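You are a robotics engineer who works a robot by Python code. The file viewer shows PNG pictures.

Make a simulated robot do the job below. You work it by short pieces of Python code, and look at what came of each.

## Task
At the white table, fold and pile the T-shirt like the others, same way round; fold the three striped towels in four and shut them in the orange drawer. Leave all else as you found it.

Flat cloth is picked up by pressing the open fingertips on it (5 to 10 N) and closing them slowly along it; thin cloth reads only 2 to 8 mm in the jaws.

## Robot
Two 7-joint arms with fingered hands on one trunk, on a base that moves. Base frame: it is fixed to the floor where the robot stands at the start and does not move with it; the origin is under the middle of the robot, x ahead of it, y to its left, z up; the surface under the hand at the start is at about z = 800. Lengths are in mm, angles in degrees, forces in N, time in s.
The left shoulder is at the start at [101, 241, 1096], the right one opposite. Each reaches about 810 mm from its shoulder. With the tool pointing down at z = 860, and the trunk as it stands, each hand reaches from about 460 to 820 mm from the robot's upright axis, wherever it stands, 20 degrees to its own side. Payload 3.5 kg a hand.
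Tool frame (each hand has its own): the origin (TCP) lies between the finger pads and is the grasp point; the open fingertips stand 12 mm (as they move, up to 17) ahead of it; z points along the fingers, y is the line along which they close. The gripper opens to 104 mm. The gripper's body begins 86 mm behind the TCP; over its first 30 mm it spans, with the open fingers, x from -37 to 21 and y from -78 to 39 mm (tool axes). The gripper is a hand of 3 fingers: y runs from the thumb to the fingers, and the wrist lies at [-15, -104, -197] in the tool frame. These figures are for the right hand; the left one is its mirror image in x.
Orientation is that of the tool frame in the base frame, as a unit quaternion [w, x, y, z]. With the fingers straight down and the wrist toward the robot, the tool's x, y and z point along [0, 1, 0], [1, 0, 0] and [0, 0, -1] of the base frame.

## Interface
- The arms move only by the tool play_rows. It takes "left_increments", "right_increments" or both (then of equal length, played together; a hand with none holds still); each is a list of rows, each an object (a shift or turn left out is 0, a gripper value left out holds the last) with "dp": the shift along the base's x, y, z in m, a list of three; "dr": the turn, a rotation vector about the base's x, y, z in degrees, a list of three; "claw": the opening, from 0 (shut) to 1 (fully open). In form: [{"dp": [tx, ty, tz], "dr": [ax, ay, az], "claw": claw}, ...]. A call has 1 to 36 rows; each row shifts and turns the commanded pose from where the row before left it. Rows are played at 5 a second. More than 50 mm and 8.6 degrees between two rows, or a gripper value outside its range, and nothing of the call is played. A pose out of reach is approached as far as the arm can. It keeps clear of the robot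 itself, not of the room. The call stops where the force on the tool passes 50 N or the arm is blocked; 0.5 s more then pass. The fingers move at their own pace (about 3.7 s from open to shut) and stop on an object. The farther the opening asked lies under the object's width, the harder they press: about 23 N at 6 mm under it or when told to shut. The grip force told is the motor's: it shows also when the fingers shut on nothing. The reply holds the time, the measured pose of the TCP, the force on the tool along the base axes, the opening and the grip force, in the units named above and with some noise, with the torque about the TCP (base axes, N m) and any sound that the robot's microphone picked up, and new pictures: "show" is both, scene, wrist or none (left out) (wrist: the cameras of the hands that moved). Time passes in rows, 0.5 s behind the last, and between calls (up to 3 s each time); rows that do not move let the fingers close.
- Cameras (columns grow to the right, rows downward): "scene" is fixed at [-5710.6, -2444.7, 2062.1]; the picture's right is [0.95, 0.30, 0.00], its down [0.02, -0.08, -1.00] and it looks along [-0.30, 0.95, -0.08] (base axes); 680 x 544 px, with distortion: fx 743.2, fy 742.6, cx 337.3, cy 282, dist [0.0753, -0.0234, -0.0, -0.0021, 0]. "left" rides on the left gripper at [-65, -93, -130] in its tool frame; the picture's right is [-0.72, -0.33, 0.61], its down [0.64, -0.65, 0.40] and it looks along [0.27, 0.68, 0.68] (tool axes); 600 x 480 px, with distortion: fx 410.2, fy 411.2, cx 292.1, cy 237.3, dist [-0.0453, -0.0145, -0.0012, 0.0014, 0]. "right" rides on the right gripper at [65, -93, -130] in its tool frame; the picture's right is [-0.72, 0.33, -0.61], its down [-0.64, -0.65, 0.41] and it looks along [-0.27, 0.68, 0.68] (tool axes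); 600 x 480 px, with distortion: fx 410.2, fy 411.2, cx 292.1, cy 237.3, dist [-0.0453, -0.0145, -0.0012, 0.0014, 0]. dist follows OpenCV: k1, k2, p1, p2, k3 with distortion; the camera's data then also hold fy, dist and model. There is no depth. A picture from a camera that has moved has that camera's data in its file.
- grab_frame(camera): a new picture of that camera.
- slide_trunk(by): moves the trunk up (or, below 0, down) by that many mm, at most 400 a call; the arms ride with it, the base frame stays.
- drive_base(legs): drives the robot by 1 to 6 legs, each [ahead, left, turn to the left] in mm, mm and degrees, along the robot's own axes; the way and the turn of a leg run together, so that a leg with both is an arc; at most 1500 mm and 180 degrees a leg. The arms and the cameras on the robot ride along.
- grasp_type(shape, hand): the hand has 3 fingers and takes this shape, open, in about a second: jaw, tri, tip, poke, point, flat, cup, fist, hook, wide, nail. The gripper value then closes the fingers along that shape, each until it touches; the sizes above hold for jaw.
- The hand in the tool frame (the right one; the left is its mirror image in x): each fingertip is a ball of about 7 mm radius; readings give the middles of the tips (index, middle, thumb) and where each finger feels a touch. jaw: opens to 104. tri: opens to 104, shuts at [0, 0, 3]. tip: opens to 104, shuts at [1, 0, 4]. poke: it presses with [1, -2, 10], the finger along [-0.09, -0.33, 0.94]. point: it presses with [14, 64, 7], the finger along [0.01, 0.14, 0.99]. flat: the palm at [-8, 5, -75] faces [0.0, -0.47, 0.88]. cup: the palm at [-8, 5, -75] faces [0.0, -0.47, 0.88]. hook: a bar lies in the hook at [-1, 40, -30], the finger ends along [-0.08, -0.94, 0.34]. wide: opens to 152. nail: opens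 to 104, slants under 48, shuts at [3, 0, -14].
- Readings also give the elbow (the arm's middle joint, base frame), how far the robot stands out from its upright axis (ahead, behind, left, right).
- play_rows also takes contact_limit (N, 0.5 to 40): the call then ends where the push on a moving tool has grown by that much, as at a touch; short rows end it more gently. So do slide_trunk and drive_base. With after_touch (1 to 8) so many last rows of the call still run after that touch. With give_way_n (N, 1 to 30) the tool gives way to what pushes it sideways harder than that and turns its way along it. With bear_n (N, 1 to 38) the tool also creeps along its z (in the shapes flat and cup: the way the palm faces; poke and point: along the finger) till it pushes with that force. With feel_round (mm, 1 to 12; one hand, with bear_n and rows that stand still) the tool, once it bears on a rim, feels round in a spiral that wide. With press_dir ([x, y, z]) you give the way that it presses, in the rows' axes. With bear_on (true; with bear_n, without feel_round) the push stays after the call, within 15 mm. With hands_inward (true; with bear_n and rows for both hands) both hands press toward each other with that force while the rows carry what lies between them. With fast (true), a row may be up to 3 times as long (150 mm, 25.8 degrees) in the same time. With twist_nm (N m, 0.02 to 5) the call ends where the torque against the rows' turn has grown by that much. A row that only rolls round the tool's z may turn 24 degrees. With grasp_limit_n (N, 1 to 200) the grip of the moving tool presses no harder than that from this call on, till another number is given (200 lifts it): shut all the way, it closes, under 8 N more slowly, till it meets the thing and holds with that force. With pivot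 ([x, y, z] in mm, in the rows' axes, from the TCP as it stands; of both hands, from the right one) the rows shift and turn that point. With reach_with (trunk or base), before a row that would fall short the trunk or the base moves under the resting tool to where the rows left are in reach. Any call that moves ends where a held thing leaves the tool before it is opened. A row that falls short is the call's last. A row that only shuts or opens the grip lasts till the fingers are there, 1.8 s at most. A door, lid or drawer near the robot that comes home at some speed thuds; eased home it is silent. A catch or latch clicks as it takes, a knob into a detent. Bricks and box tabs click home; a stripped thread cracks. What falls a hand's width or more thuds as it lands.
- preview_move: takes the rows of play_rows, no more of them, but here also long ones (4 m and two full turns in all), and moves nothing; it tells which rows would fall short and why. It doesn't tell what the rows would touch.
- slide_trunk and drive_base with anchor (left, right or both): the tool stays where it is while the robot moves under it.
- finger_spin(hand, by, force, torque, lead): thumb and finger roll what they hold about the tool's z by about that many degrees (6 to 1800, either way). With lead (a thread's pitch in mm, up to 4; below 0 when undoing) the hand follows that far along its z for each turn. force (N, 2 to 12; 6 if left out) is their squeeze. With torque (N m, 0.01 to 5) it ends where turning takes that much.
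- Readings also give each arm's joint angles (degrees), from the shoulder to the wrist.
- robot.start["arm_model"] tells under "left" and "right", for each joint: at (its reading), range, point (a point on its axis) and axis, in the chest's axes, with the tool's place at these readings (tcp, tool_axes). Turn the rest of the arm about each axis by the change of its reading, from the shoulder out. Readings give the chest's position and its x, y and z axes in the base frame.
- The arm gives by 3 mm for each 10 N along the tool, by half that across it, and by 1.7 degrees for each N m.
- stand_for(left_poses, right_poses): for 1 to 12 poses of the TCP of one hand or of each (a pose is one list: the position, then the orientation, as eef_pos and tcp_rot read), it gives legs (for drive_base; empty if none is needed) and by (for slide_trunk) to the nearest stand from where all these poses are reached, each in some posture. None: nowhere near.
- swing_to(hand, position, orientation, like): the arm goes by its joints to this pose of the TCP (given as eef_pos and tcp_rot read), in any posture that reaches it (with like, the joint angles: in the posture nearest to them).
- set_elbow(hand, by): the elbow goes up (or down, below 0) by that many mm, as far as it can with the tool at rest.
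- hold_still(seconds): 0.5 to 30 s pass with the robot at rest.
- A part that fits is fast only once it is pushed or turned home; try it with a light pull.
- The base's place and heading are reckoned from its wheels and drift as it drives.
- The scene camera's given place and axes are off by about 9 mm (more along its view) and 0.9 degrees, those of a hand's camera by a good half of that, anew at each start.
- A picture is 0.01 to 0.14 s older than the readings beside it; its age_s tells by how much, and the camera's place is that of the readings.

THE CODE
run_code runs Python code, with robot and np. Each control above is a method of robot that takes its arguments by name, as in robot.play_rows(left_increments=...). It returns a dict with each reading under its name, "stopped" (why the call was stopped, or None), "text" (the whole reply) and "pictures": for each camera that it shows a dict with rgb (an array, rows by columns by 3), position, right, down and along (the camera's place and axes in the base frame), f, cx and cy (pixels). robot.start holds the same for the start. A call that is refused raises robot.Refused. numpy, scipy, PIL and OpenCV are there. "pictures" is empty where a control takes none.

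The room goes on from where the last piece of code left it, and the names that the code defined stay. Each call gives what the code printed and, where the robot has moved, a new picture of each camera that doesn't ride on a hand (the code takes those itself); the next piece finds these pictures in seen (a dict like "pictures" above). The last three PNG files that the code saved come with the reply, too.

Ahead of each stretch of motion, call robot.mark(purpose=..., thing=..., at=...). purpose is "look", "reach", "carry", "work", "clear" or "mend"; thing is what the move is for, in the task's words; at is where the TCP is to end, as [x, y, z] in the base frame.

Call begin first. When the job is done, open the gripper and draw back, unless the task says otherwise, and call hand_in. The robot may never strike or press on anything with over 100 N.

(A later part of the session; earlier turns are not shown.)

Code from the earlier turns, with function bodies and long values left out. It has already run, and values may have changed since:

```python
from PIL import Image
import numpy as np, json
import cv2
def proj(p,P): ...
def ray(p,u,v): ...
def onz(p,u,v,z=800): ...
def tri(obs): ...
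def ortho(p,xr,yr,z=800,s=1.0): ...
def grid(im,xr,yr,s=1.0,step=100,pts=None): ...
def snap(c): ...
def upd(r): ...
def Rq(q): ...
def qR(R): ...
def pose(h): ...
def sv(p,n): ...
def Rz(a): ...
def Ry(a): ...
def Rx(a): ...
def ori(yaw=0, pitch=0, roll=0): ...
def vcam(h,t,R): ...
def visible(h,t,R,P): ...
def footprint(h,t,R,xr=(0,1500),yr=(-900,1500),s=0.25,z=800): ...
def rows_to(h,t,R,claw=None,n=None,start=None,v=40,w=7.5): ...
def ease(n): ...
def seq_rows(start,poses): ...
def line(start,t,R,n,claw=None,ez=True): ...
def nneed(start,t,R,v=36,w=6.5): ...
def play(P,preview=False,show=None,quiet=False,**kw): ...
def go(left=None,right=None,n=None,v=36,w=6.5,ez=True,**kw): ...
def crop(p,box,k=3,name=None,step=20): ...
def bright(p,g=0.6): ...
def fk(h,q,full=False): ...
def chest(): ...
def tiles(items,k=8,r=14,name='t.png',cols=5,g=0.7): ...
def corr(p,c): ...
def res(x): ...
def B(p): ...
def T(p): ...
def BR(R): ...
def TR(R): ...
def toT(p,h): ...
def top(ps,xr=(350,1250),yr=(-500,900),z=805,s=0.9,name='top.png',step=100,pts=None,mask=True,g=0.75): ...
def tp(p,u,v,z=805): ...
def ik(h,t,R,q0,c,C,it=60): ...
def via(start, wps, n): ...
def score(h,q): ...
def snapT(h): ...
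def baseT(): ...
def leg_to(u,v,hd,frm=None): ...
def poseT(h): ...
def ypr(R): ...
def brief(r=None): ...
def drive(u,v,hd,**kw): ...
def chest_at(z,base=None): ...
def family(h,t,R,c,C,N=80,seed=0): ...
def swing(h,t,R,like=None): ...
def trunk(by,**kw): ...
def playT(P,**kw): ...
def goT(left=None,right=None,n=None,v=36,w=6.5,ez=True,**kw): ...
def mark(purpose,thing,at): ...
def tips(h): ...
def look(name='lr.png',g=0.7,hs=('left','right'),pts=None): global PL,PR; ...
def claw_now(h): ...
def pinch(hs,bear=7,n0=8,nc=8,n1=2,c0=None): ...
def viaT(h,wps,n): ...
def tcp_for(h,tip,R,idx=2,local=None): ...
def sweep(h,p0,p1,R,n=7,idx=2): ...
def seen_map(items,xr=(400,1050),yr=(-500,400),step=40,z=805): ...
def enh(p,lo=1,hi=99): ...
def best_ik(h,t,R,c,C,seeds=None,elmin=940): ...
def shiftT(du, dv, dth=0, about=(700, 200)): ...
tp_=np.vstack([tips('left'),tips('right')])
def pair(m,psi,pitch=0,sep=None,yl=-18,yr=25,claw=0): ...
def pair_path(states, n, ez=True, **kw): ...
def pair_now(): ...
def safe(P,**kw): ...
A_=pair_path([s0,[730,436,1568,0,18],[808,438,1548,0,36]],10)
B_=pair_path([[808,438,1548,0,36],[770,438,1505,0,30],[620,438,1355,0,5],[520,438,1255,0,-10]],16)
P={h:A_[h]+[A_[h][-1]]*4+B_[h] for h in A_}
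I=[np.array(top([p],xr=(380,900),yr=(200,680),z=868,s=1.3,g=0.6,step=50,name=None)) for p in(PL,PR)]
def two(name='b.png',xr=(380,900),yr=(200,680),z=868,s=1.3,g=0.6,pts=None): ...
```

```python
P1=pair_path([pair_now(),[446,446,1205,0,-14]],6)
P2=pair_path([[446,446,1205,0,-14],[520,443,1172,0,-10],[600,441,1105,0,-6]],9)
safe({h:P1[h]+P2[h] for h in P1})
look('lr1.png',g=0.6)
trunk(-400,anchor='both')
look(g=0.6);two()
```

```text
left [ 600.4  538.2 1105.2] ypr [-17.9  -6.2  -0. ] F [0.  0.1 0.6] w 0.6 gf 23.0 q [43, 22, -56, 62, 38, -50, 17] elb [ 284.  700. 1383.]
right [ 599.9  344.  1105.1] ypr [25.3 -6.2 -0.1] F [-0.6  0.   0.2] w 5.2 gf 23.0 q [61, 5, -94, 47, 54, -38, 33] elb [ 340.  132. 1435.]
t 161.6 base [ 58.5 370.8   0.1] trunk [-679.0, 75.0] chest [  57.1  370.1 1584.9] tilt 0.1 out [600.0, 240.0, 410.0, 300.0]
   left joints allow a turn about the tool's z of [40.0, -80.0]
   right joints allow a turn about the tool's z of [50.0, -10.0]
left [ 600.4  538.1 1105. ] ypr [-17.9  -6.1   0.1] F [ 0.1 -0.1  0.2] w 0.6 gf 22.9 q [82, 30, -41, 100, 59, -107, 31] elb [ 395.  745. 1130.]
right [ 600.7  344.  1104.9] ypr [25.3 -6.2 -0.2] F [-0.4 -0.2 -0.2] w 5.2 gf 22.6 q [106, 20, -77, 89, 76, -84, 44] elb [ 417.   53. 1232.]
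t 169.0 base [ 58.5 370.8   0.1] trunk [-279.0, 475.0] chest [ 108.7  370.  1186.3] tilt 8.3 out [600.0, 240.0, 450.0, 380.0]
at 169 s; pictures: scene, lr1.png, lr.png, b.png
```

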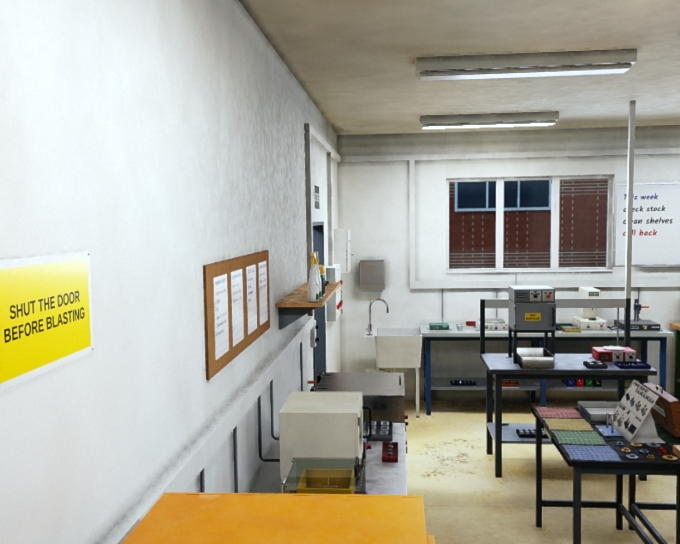

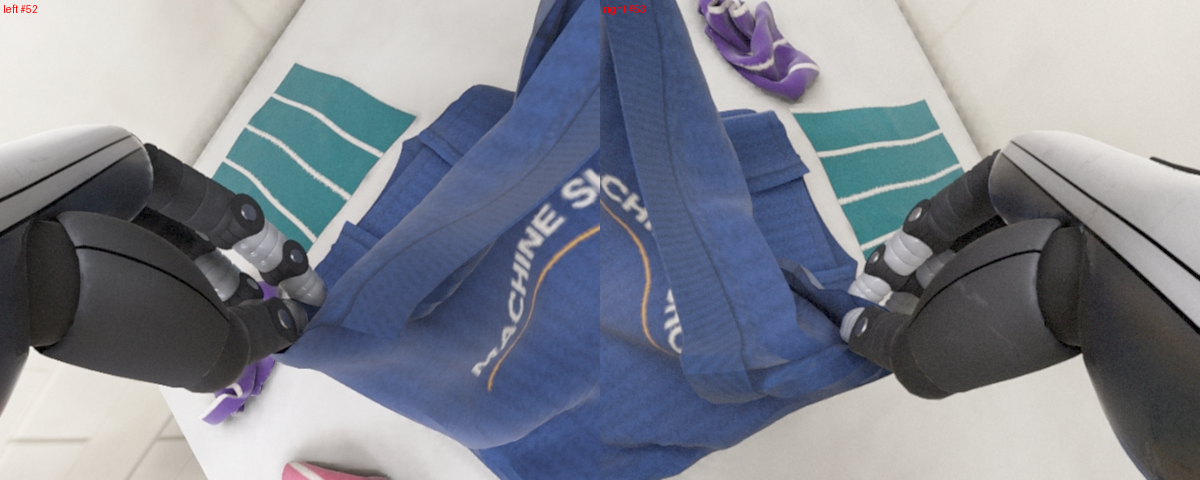

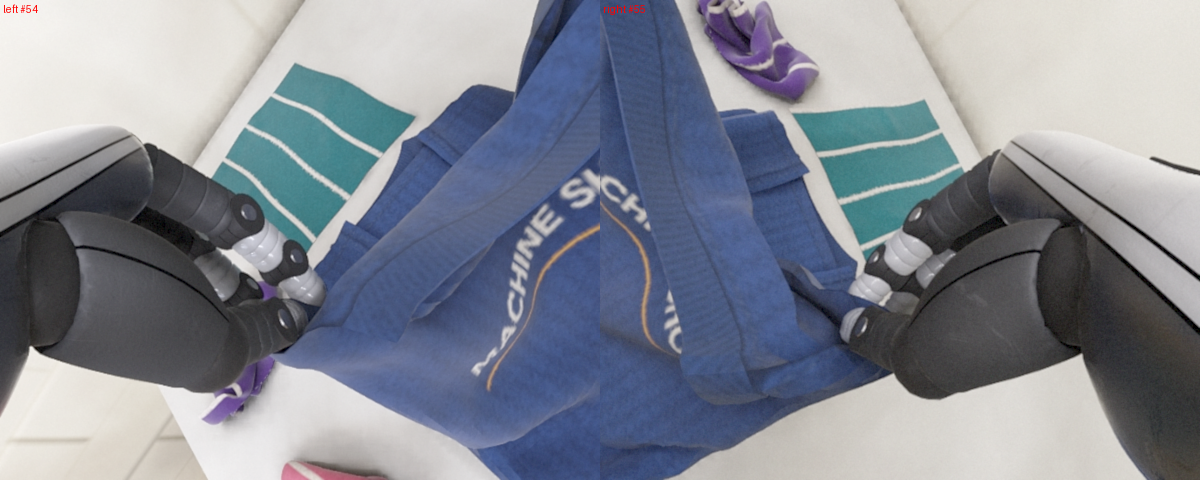

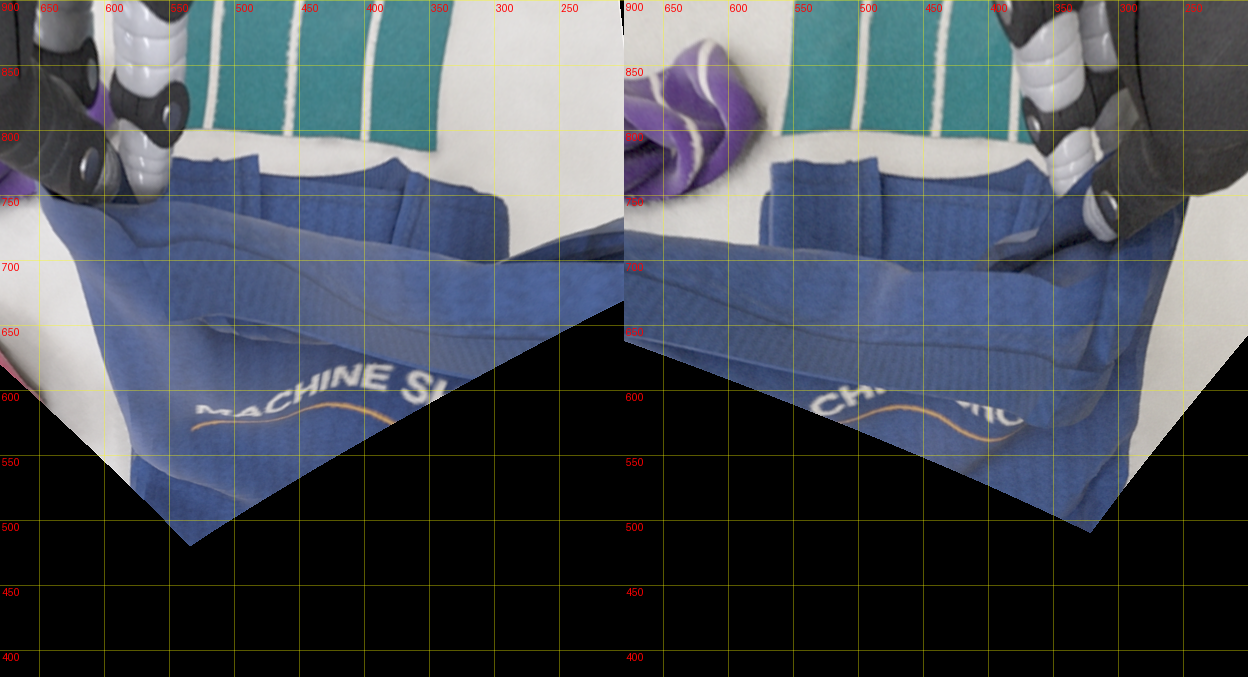

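```python
safe(pair_path([pair_now(),[650,440,1010,0,-28]],6))
look(g=0.55);two(z=880)
```

```text
left [ 649.2  536.5 1010. ] ypr [-18.  -28.1  -0.4] F [0.1 1.1 0.5] w 0.6 gf 23.2 q [89, 18, -57, 60, 63, -101, 16] elb [ 421.  680. 1149.]
right [ 649.3  343.2 1010.3] ypr [ 25.  -27.8   0.1] F [-0.5 -0.3  0.8] w 5.2 gf 23.5 q [101, -2, -81, 39, 82, -89, 16] elb [ 427.  170. 1200.]
t 171.2 base [ 58.4 370.8   0.1] trunk [-279.0, 475.0] chest [ 108.3  369.9 1185.5] tilt 8.3 out [670.0, 240.0, 390.0, 300.0]
   left joints allow a turn about the tool's z of [40.0, -80.0]
   right joints allow a turn about the tool's z of [40.0, -20.0]
at 171 s; pictures: scene, lr.png, b.png
```

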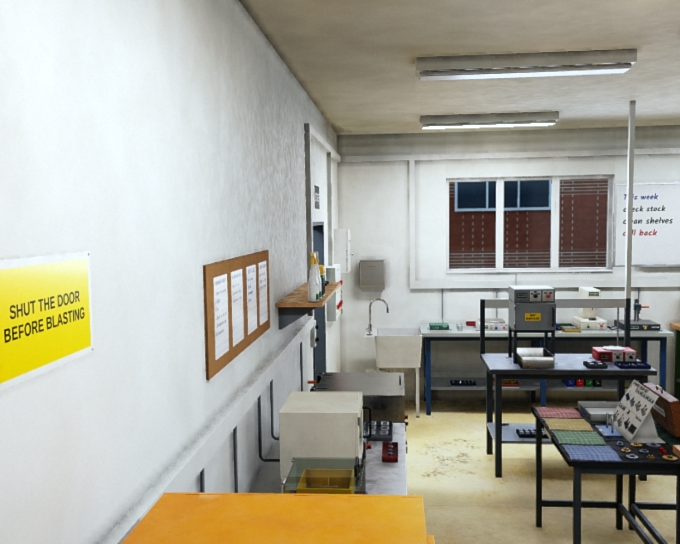

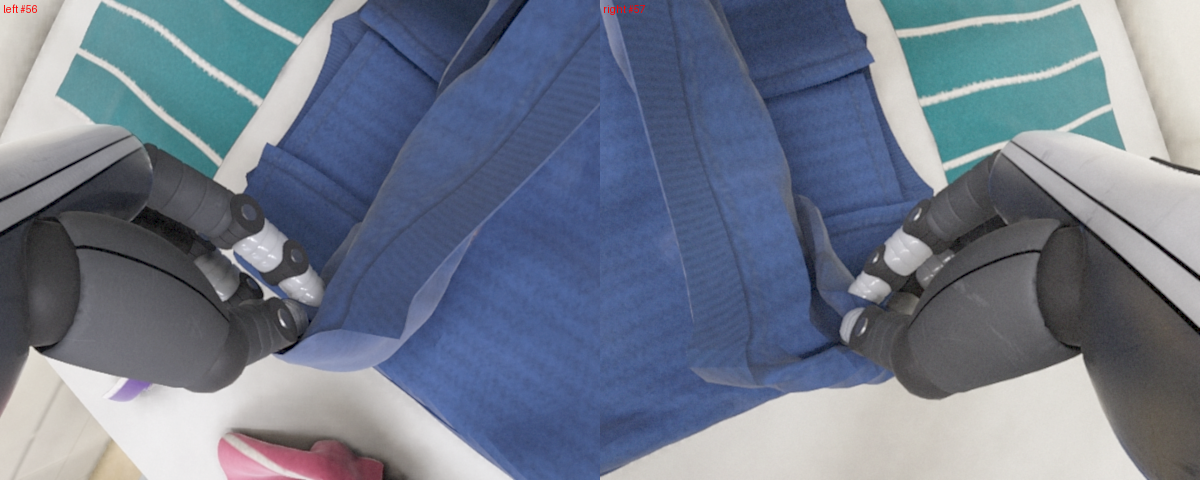

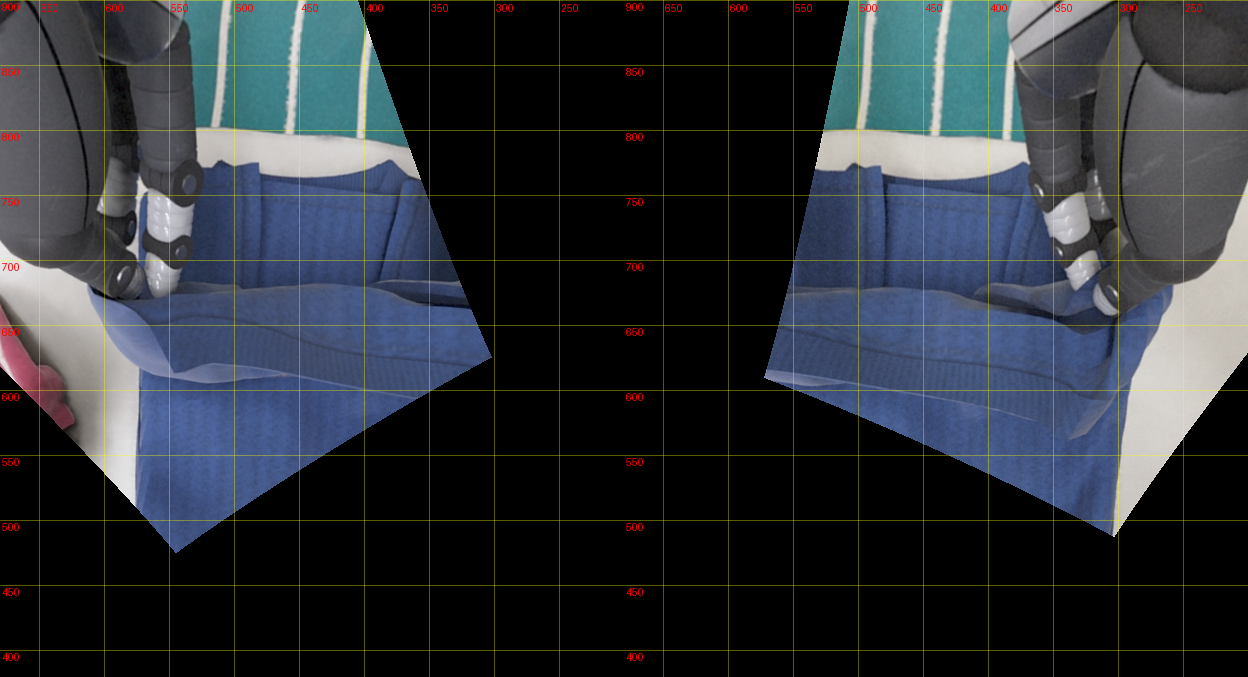

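```python
safe(pair_path([pair_now(),[705,440,965,0,-14],[748,440,908,0,0]],8))
look(g=0.55);two(z=885)
```

```text
left [748.4 537.6 908.5] ypr [-17.9  -0.2   0.3] F [-0.2 -0.5 -0.1] w 0.6 gf 23.0 q [74, 21, -56, 60, 50, -63, 13] elb [ 400.  698. 1079.]
right [747.7 342.9 907.7] ypr [25.  -0.2 -0.1] F [-0.2 -0.3  0.2] w 5.2 gf 22.6 q [88, 5, -85, 44, 69, -50, 19] elb [ 427.  132. 1131.]
t 173.3 base [ 58.5 370.8   0.1] trunk [-279.0, 475.0] chest [ 108.9  370.  1184.8] tilt 8.3 out [740.0, 240.0, 400.0, 310.0]
   left joints allow a turn about the tool's z of [30.0, -70.0]
   right joints allow a turn about the tool's z of [50.0, -20.0]
at 174 s; pictures: scene, lr.png, b.png
```

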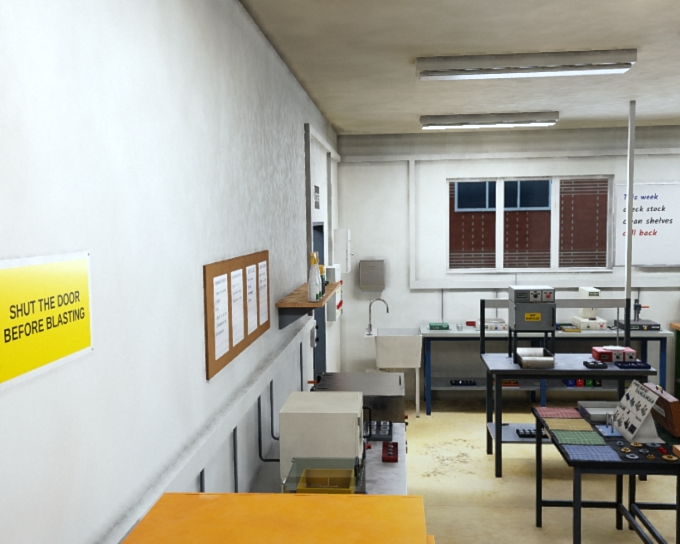

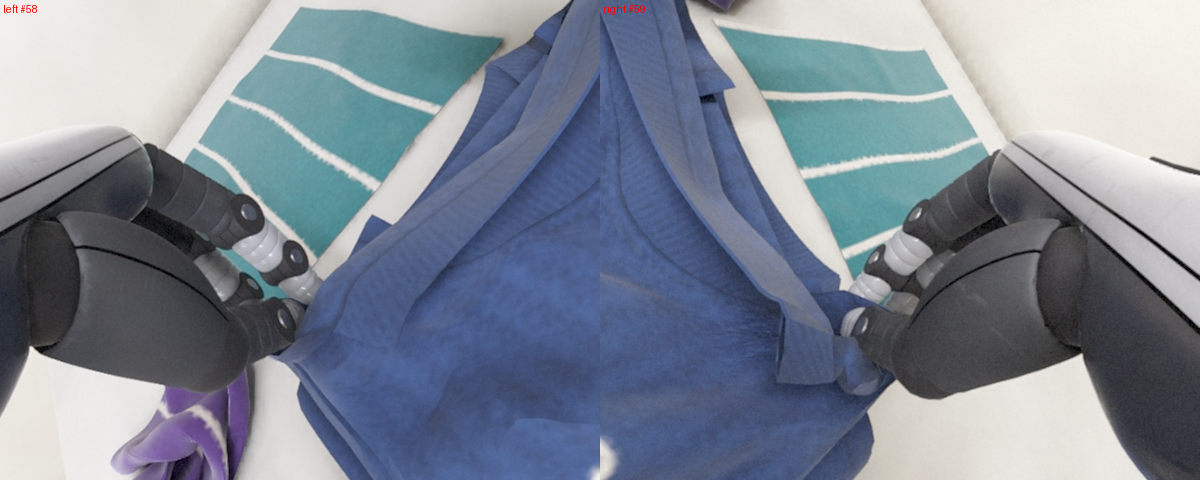

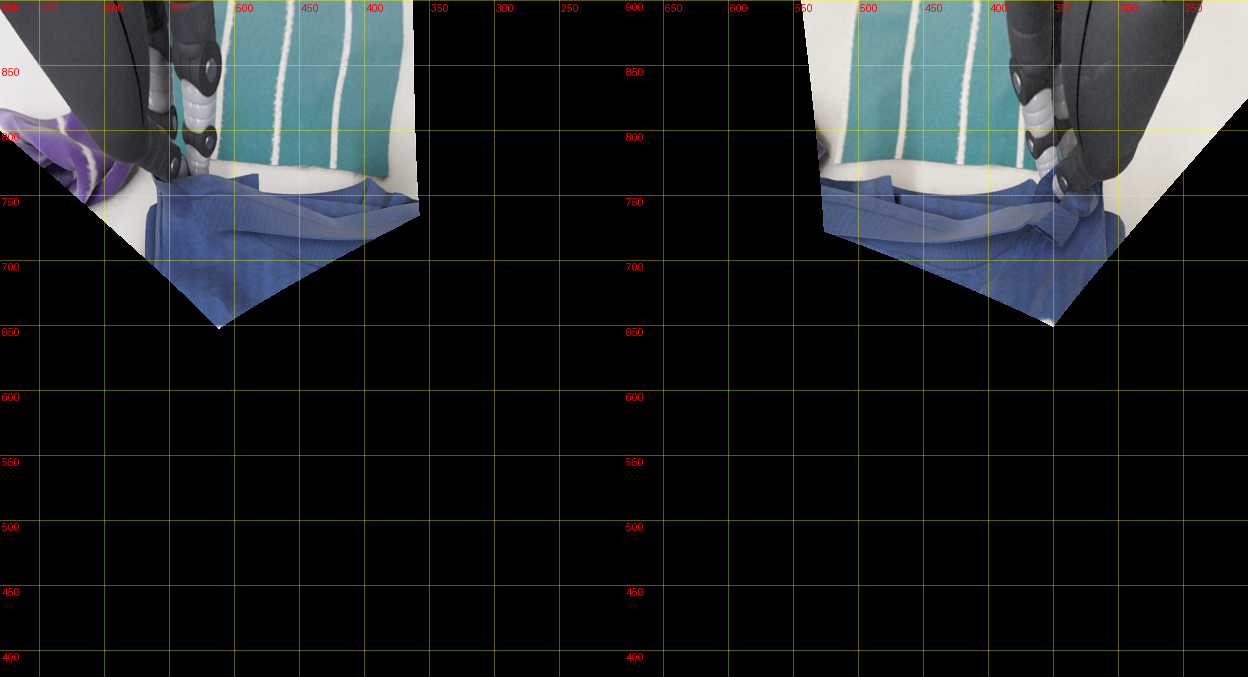

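```python
mark('clear',"the T-shirt",[600,440,1120])
P1=pair_path([pair_now(),[757,440,896,0,4]],2,ez=False)
P2=pair_path([[757,440,896,0,4],[769,440,896,0,6]],4,ez=False,claw=0.25)
P3=pair_path([[769,440,896,0,6],[778,440,935,0,6]],3,ez=False,claw=0.25)
P={h:P1[h]+P2[h]+P3[h] for h in P1}
safe(P,quiet=True)
look('lr1.png',g=0.55)
safe({'left':viaT('left',[([720,560,1030],ori(-15,0),0.4),([520,600,1130],ori(-15,-15),0.4)],11),'right':viaT('right',[([720,320,1030],ori(20,0),0.4),([520,280,1130],ori(20,-15),0.4)],11)})
look(g=0.55);two(z=885)
```

```text
left [ 520.5  599.8 1129.7] ypr [-14.8 -14.6  -0.1] F [0.  0.1 0.5] w 41.4 gf 0.2 q [100, 50, -60, 109, 86, -103, 42] elb [ 339.  827. 1204.]
right [ 520.9  280.2 1129.9] ypr [ 19.8 -14.5  -0.3] F [ 0.2 -0.   0.1] w 40.1 gf 0.0 q [113, 31, -76, 104, 89, -94, 53] elb [ 391.   -1. 1257.]
t 179.2 base [ 58.5 370.8   0.1] trunk [-279.0, 475.0] chest [ 108.8  370.2 1185.3] tilt 8.3 out [540.0, 240.0, 530.0, 440.0]
   left joints allow a turn about the tool's z of [110.0, -130.0]
   right joints allow a turn about the tool's z of [120.0, -120.0]
at 179 s; pictures: scene, lr1.png, lr.png, b.png
```

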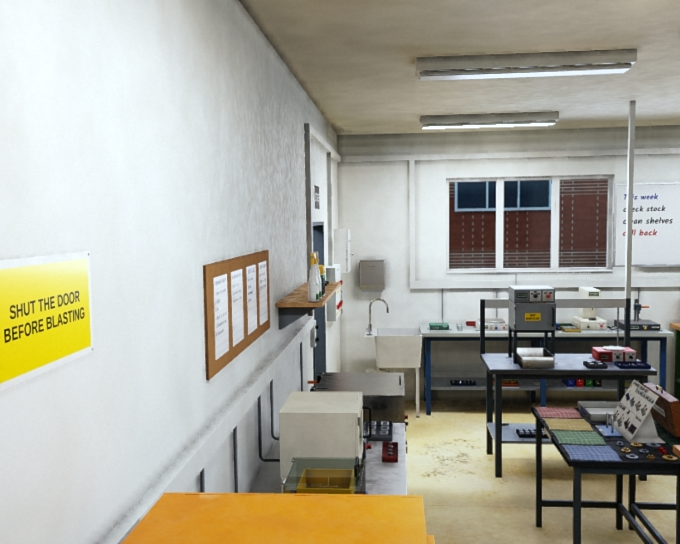

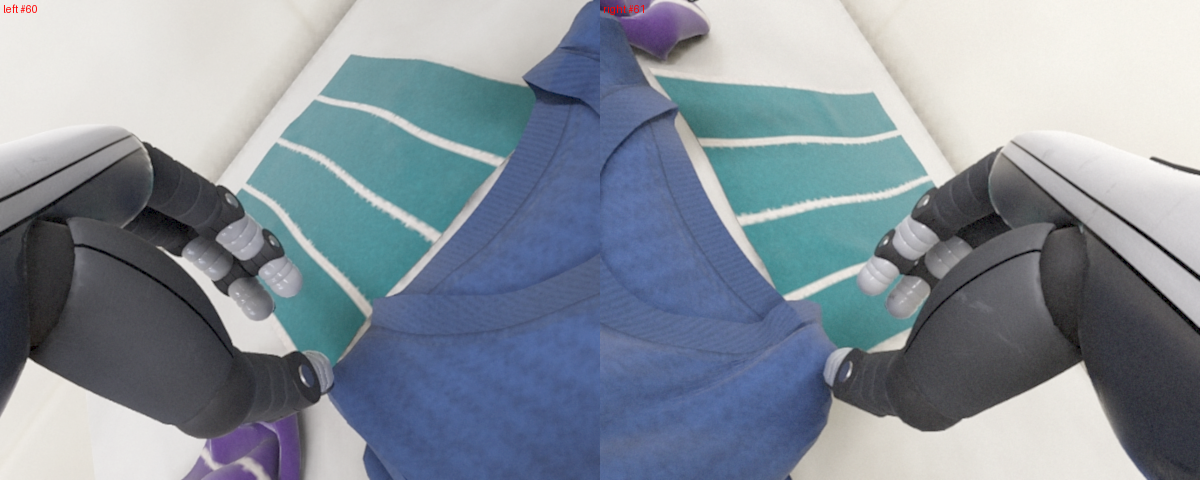

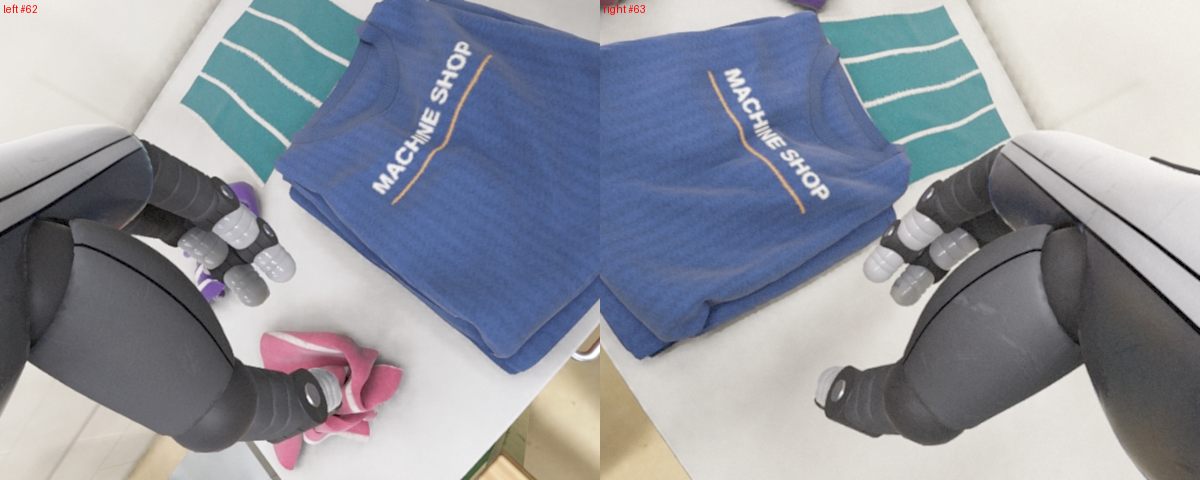

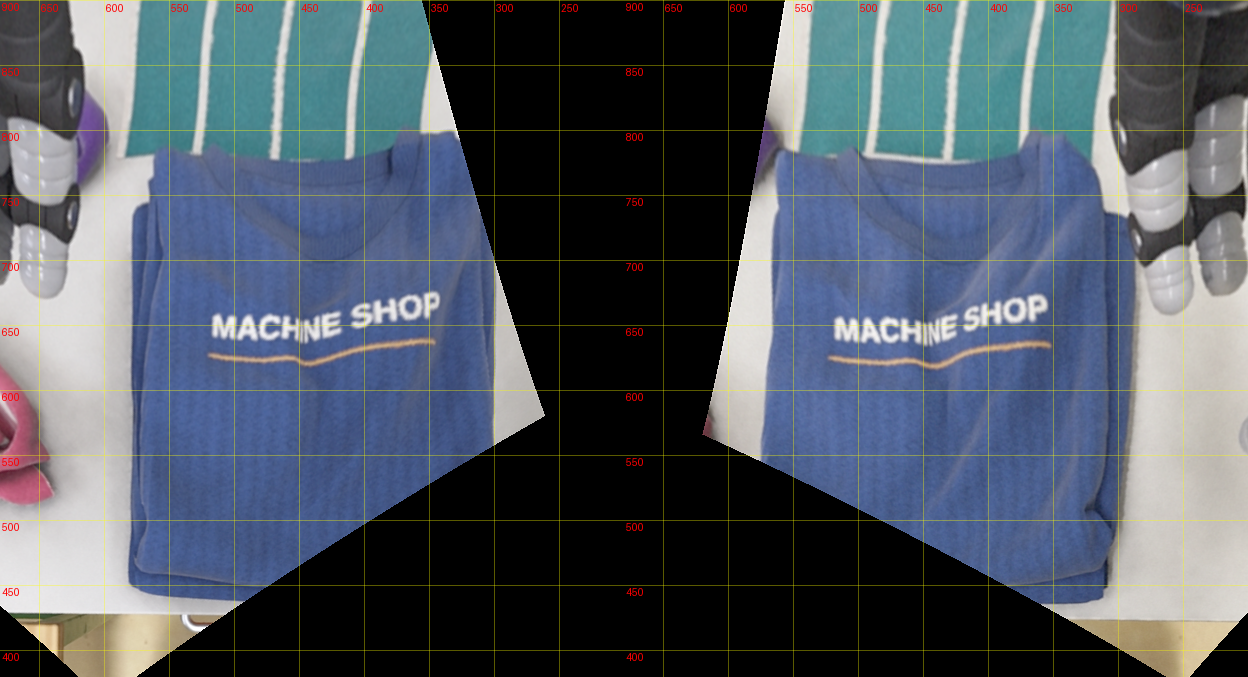

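```python
crop(bright(PL,0.55),(250,0,600,400),3,'a.png');crop(bright(PR,0.55),(0,0,350,400),3,'b.png')
for n,o in dict(lineL=[(PL,392,205),(PR,109,70)],lineR=[(PL,491,55),(PR,204,212)],kink=[(PL,443,148),(PR,145,145)]).items():print(n,tri(o))
```

```text
lineL (array([624.1, 521.3, 889.8]), [array([-0.1, -0.1]), array([-0.1,  0.1])])
lineR (array([630.7, 351.6, 895.9]), [array([0.4, 0.3]), array([ 0.3, -0.2])])
kink (array([624.4, 443.9, 870.8]), [array([0.3, 0.2]), array([ 0.4, -0.2])])
at 179 s; pictures: a.png, b.png
```

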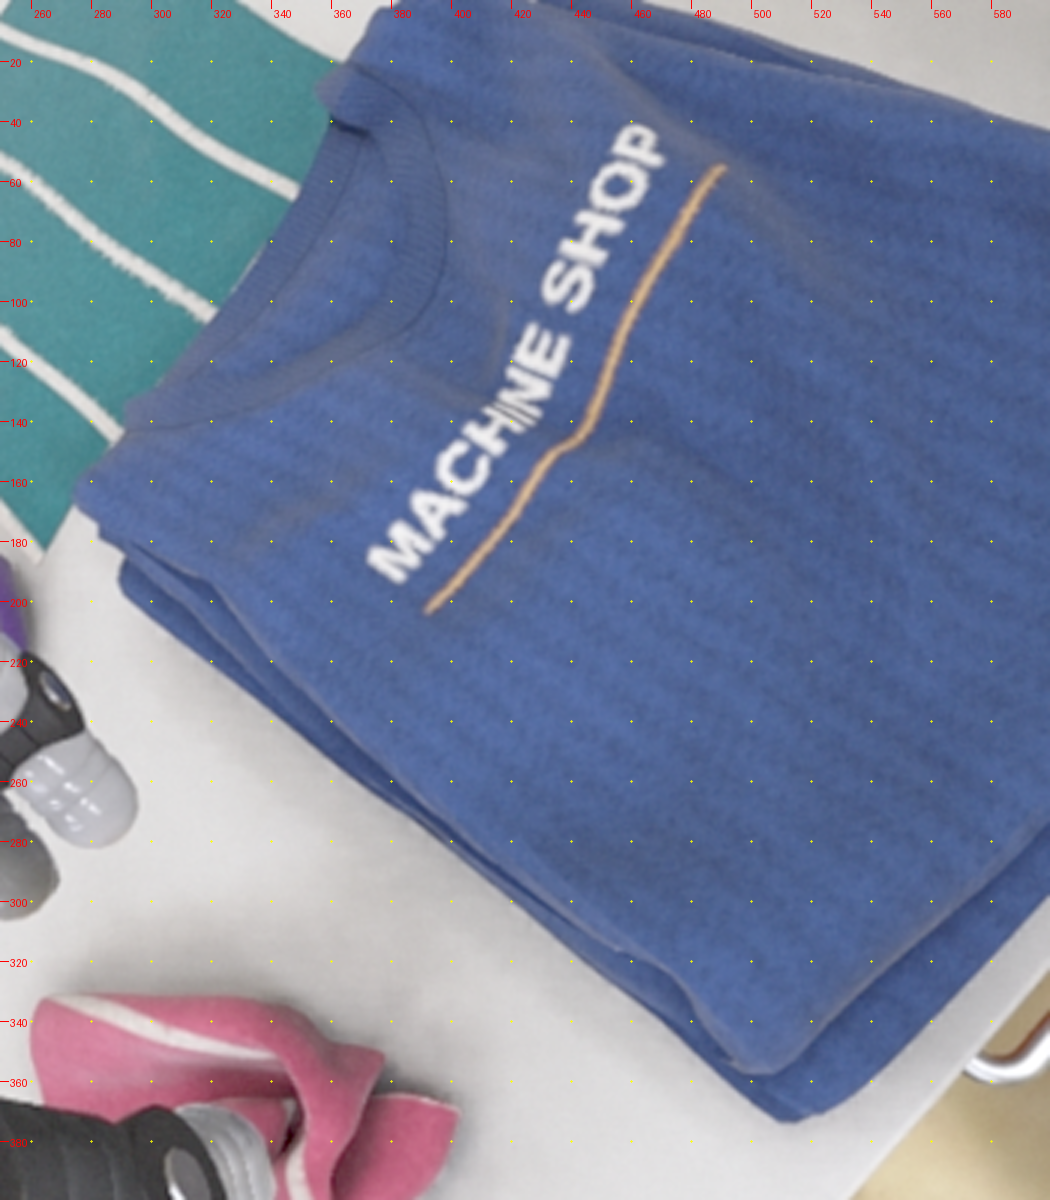

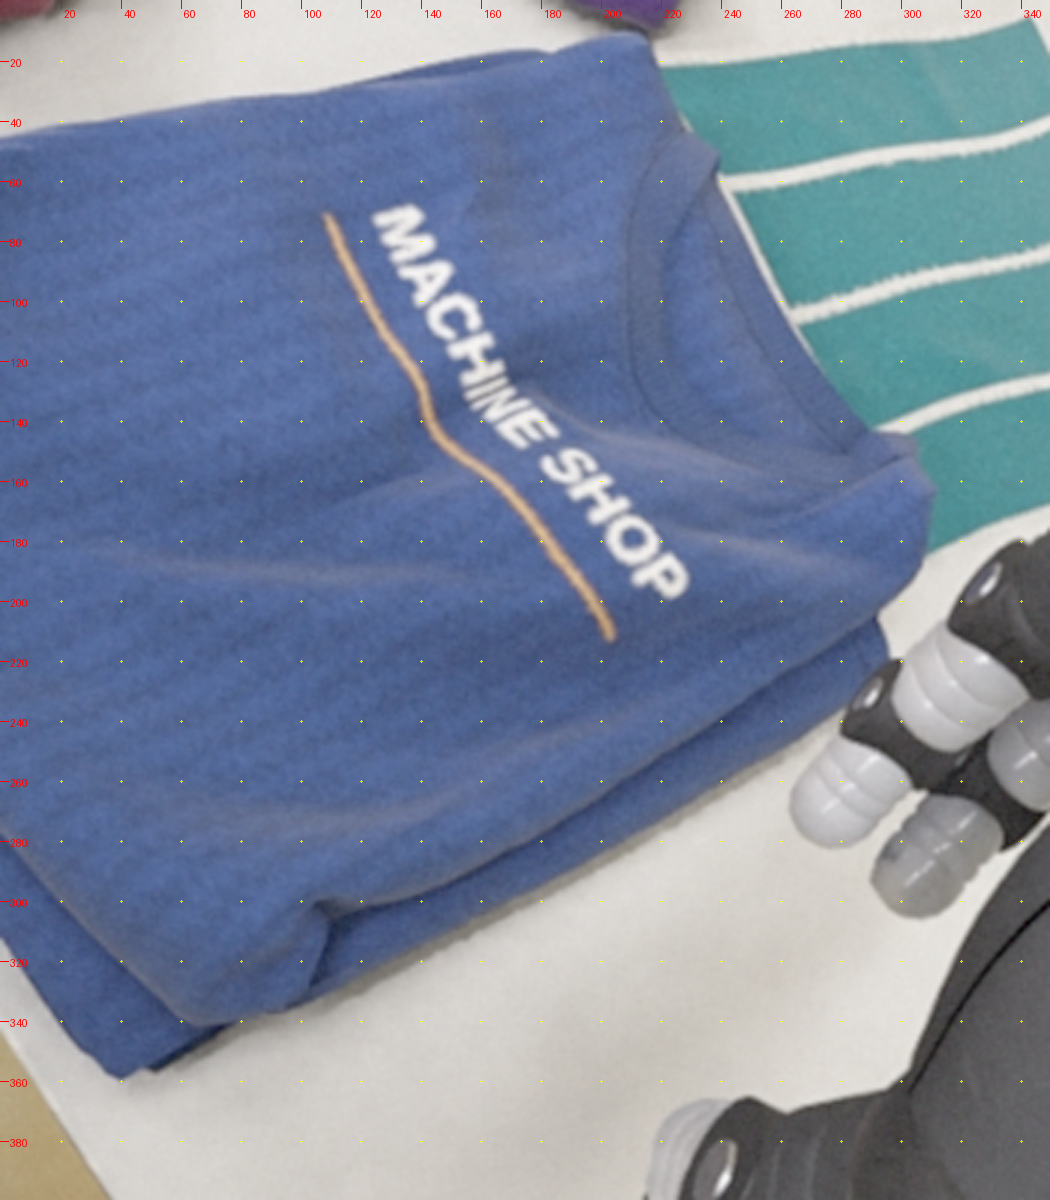

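```python
print(tri([(PL,355,29),(PR,303,147)]),tri([(PL,291,137),(PR,239,54)]))
def sweep_stereo(p1,p2,xr,yr,zr,s=1,win=15):
    best=None;cost=[]
    for z in zr:
        a,m1=ortho(p1,xr,yr,z,s);b,m2=ortho(p2,xr,yr,z,s)
        a=a.astype(np.float32).mean(2);b=b.astype(np.float32).mean(2)
        f=lambda x:cv2.GaussianBlur(x,(0,0),win/3)
        a=cv2.GaussianBlur(a,(0,0),1);b=cv2.GaussianBlur(b,(0,0),1)
        a-=f(a);b-=f(b);c=f(a*b)/np.sqrt((f(a*a)+.05)*(f(b*b)+.05));c[~(m1&m2)]=-1;cost.append(c)
    cost=np.array(cost);return np.array(zr)[cost.argmax(0)],cost.max(0)
Z,Q=sweep_stereo(PL,PR,(440,810),(290,590),np.arange(855,935,2.),1,36)
for i in range(10,370,25):print(810-i,[int(Z[i,j]) if Q[i,j]>0.45 else 0 for j in range(15,300,25)])
```

```text
(array([808.8, 366.2, 875.2]), [array([0.9, 0.7]), array([ 0.9, -0.6])]) (array([814.9, 516.8, 850.9]), [array([0.8, 0.6]), array([ 0.8, -0.6])])
800 [0, 0, 917, 917, 917, 917, 915, 915, 921, 0, 0, 0]
775 [0, 0, 919, 919, 919, 917, 915, 915, 873, 0, 0, 0]
750 [859, 861, 919, 919, 919, 873, 871, 915, 0, 0, 0, 0]
725 [863, 863, 0, 885, 887, 891, 875, 881, 889, 0, 0, 0]
700 [863, 865, 0, 905, 889, 887, 889, 877, 879, 0, 0, 0]
675 [863, 865, 887, 889, 891, 891, 895, 893, 909, 907, 0, 0]
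650 [863, 867, 887, 887, 891, 891, 893, 907, 909, 907, 0, 885]
625 [867, 867, 887, 887, 889, 891, 891, 891, 877, 907, 927, 885]
600 [871, 871, 895, 909, 927, 893, 889, 897, 903, 0, 933, 883]
575 [875, 873, 893, 895, 893, 891, 889, 903, 0, 0, 0, 875]
550 [0, 0, 0, 891, 891, 889, 903, 0, 0, 0, 0, 0]
525 [0, 0, 0, 0, 0, 0, 0, 0, 0, 0, 0, 0]
500 [0, 0, 0, 0, 0, 0, 0, 0, 0, 0, 0, 0]
475 [0, 0, 0, 0, 0, 0, 0, 0, 0, 0, 0, 0]
450 [0, 0, 0, 0, 0, 0, 0, 0, 0, 0, 0, 0]
at 179 s; pictures: none, as the robot has not moved
```

```python
mark('work',"the T-shirt: pat it flat on the pile",[700,360,892])
safe({'left':viaT('left',[([690,530,960],ori(-15,0),0.8),([700,527,925],ori(-15,0),0.8)],9),'right':viaT('right',[([690,350,960],ori(10,0),0.8),([700,355,925],ori(10,0),0.8)],9)},quiet=True)
r=playT({'left':line(poseT('left'),[700,527,888],ori(-15,0),8,None,False),'right':line(poseT('right'),[700,355,888],ori(10,0),8,None,False)},contact_limit=4)
mark('reach',"the teal striped towel's near corners",[852,336,826])
safe({'left':viaT('left',[([700,535,950],ori(-20,0),0.36),([715,575,990],ori(-42,0),0.36)],7),'right':viaT('right',[([700,345,950],ori(18,0),0.36),([705,325,990],ori(42,0),0.36)],7)},quiet=True)
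look('lr1.png',g=0.55)
drive(175,368,0)
look(g=0.65);two(xr=(750,1220),yr=(200,700),z=803,s=1.25)
```

```text
left [699.9 527.1 887.9] ypr [-14.9  -0.    0.2] F [ 0.1 -0.4  0.5] w 84.2 gf 0.2 q [76, 31, -72, 78, 50, -60, 34] elb [ 384.  742. 1087.]
right [700.6 354.8 888.6] ypr [ 9.7 -0.2  0. ] F [-0.5 -0.2  0.7] w 84.6 gf 0.0 q [88, 9, -92, 65, 52, -59, 57] elb [ 425.  108. 1127.]
t 183.4 base [ 58.5 370.8   0.1] trunk [-279.0, 475.0] chest [ 108.6  370.  1185.6] tilt 8.3 out [720.0, 240.0, 450.0, 330.0]
   left joints allow a turn about the tool's z of [60.0, -90.0]
   right joints allow a turn about the tool's z of [50.0, -60.0]
left [830.7 573.2 989.6] ypr [-41.9   0.2  -0.4] F [-0.2 -0.4  0.1] w 35.3 gf 0.0 q [86, 34, -64, 65, 83, -66, -16] elb [ 505.  754. 1138.]
right [821.6 323.2 989.2] ypr [42.2  0.3  0.1] F [-0.3  0.4 -0.1] w 37.4 gf 0.0 q [94, 18, -82, 65, 81, -57, 4] elb [ 540.   61. 1166.]
t 187.0 base [174.6 368.    0.3] trunk [-279.0, 475.0] chest [ 225.2  367.5 1185.4] tilt 8.3 out [720.0, 240.0, 460.0, 380.0]
at 187 s; pictures: scene, lr1.png, lr.png, b.png
```

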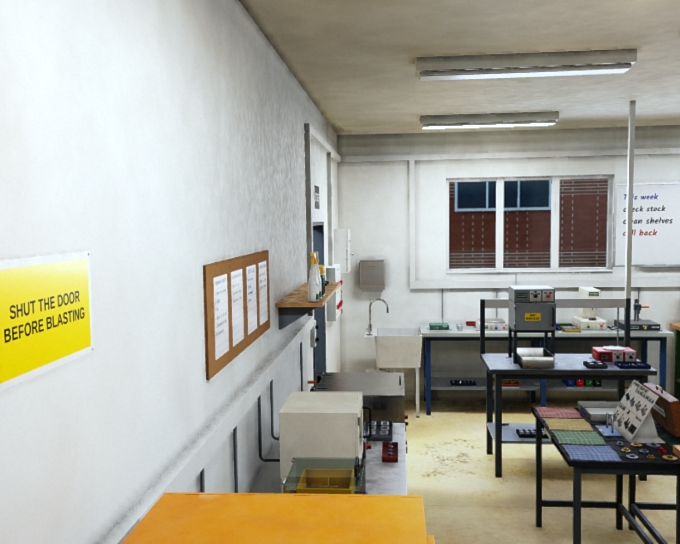

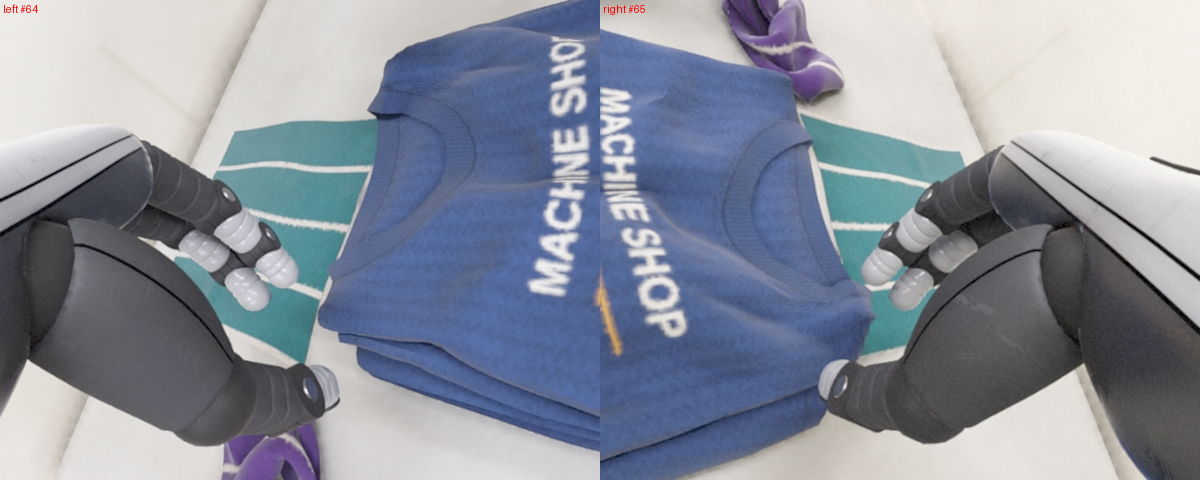

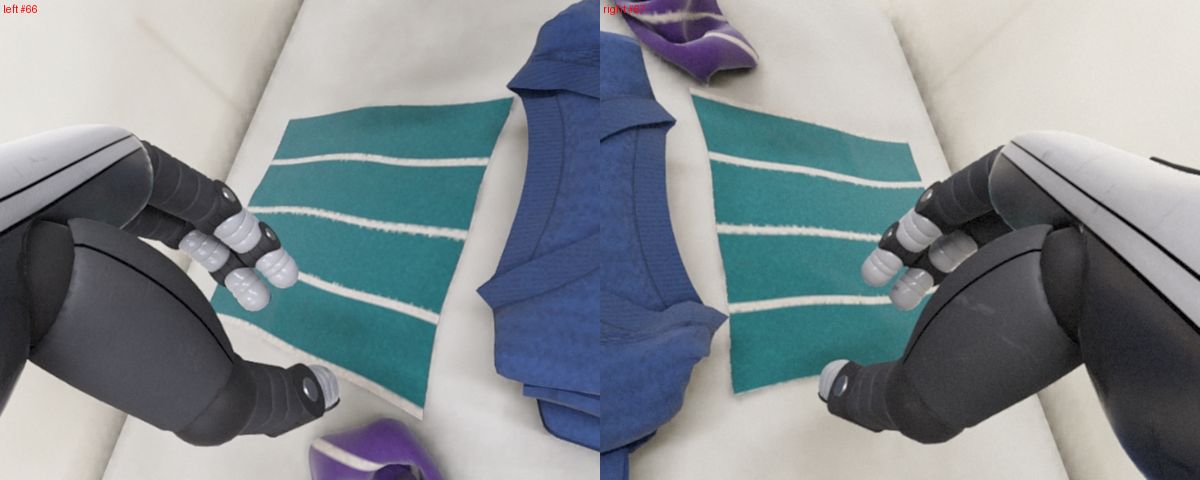

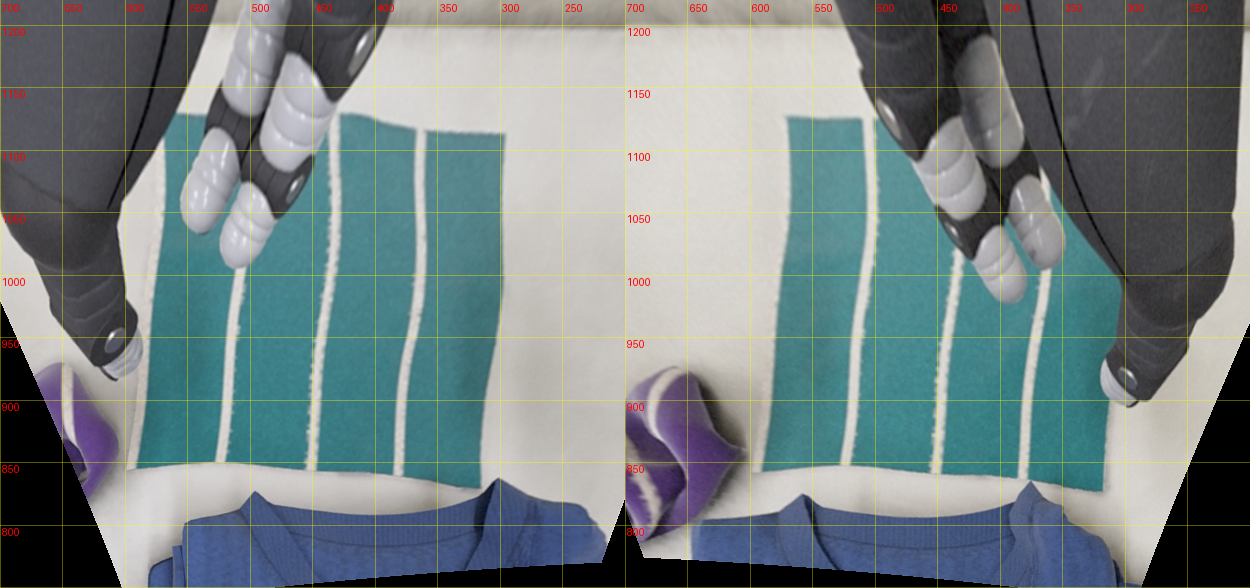

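```python
print(tri([(PL,510,87),(PR,128,317)]),tri([(PL,477,290),(PR,75,122)]))
safe({'left':viaT('left',[([866,572,880],ori(-48,0),0.36),([866,572,825],ori(-48,0),0.36)],7),'right':viaT('right',[([852,341,880],ori(52,0),0.36),([851,342,825],ori(52,0),0.36)],7)})
tp_=np.vstack([tips('left'),tips('right')]);print(tp_)
look(g=0.65,pts=np.c_[tp_[:,:2],np.full(6,803)])
```

```text
(array([810.8, 362.1, 867.2]), [array([-0.1,  0. ]), array([-0.1,  0. ])]) (array([806. , 512.7, 859.6]), [array([2.2, 0.5]), array([ 1.9, -0.1])])
NOT PLAYED: left hand would fall short: row 7 (row 7: the arm is stretched; short by 13.0 mm and 0.0 degrees; the last pose is in reach with the trunk moved by -100.0 mm; with reach_with the robot looks for a place from which the rows are in reach)
right hand would fall short: row 6, 7 (row 6: the arm is stretched; short by 9.0 mm and 0.0 degrees; the last pose is in reach with the trunk moved by -100.0 mm; with reach_with the robot looks for a place from which the rows are in reach)
left fingertips at the last pose, as now bent (base frame): [[742.0, 718.0, 821.0], [753.0, 731.0, 821.0], [703.0, 752.0, 822.0]]
right fingertips at the last pose, as now bent (base frame): [[767.0, 534.0, 822.0], [782.0, 527.0, 822.0], [751.0, 486.0, 823.0]]
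Traceback (most recent call last):
  File "code64", line 3, in <module>
    safe({'left':viaT('left',[([866,572,880],ori(-48,0),0.36),([866,572,825],ori(-48,0),0.36)],7),'right':viaT('right',[([852,341,880],ori(52,0),0.36),([851,342,825],ori(52,0),0.36)],7)})
    ~~~~^^^^^^^^^^^^^^^^^^^^^^^^^^^^^^^^^^^^^^^^^^^^^^^^^^^^^^^^^^^^^^^^^^^^^^^^^^^^^^^^^^^^^^^^^^^^^^^^^^^^^^^^^^^^^^^^^^^^^^^^^^^^^^^^^^^^^^^^^^^^^^^^^^^^^^^^^^^^^^^^^^^^^^^^^^^^^^^^^^^
  File "code50", line 28, in safe
    if 'every row' not in r['text']: print('NOT PLAYED:',r['text']);raise RuntimeError('out of reach')
                                                                    ^^^^^^^^^^^^^^^^^^^^^^^^^^^^^^^^^^
RuntimeError: out of reach
at 187 s; pictures: scene
```

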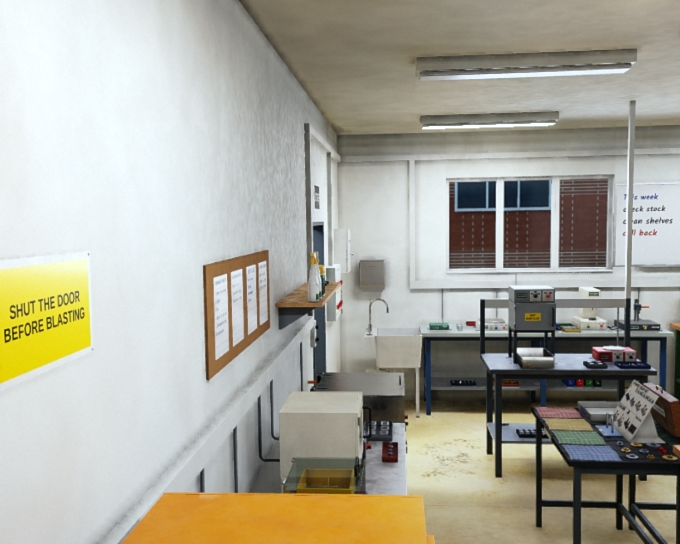

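```python
trunk(-80)
safe({'left':viaT('left',[([864,572,870],ori(-48,0),0.36),([866,572,825],ori(-48,0),0.36)],5),'right':viaT('right',[([850,339,872],ori(52,0),0.36),([851,342,825],ori(52,0),0.36)],5)})
tp_=np.vstack([tips('left'),tips('right')]);print(tp_)
look(g=0.65,pts=np.c_[tp_[:,:2],np.full(6,803)])
```

```text
left [829.9 573.4 911. ] ypr [-41.9   0.6  -0.2] F [-0.7 -0.1  0.1] w 35.3 gf 0.0 q [76, 31, -38, 76, 65, -80, -14] elb [520. 748. 999.]
right [821.  322.7 910.5] ypr [42.2  0.7  0.1] F [-0.4 -0.5 -0.2] w 37.4 gf 0.2 q [82, 16, -52, 76, 57, -75, 4] elb [ 554.   66. 1011.]
t 188.7 base [175.  367.9   0.3] trunk [-199.0, 555.0] chest [ 252.   367.4 1106.3] tilt 12.7 out [720.0, 240.0, 460.0, 380.0]
left [866.9 571.7 824. ] ypr [-48.   -0.4  -0.3] F [-0.2 -0.3  0.4] w 35.3 gf 0.1 q [75, 22, -40, 52, 67, -71, -36] elb [536. 705. 989.]
right [851.6 342.7 823.8] ypr [52.  -0.2  0.2] F [-0.3 -0.1  0.6] w 37.4 gf 0.2 q [79, 7, -53, 51, 62, -64, -20] elb [557. 116. 997.]
t 190.1 base [175.1 368.    0.3] trunk [-199.0, 555.0] chest [ 252.6  367.5 1106.1] tilt 12.8 out [750.0, 240.0, 410.0, 330.0]
   left joints allow a turn about the tool's z of [20.0, -120.0]
   right joints allow a turn about the tool's z of [100.0, -20.0]
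[[878.8 548.5 819.9]
 [893.5 560.  819.7]
 [849.  591.4 821.2]
 [862.8 366.4 820.1]
 [875.1 355.9 819.3]
 [835.9 322.5 820.7]]
at 190 s; pictures: scene, lr.png
```

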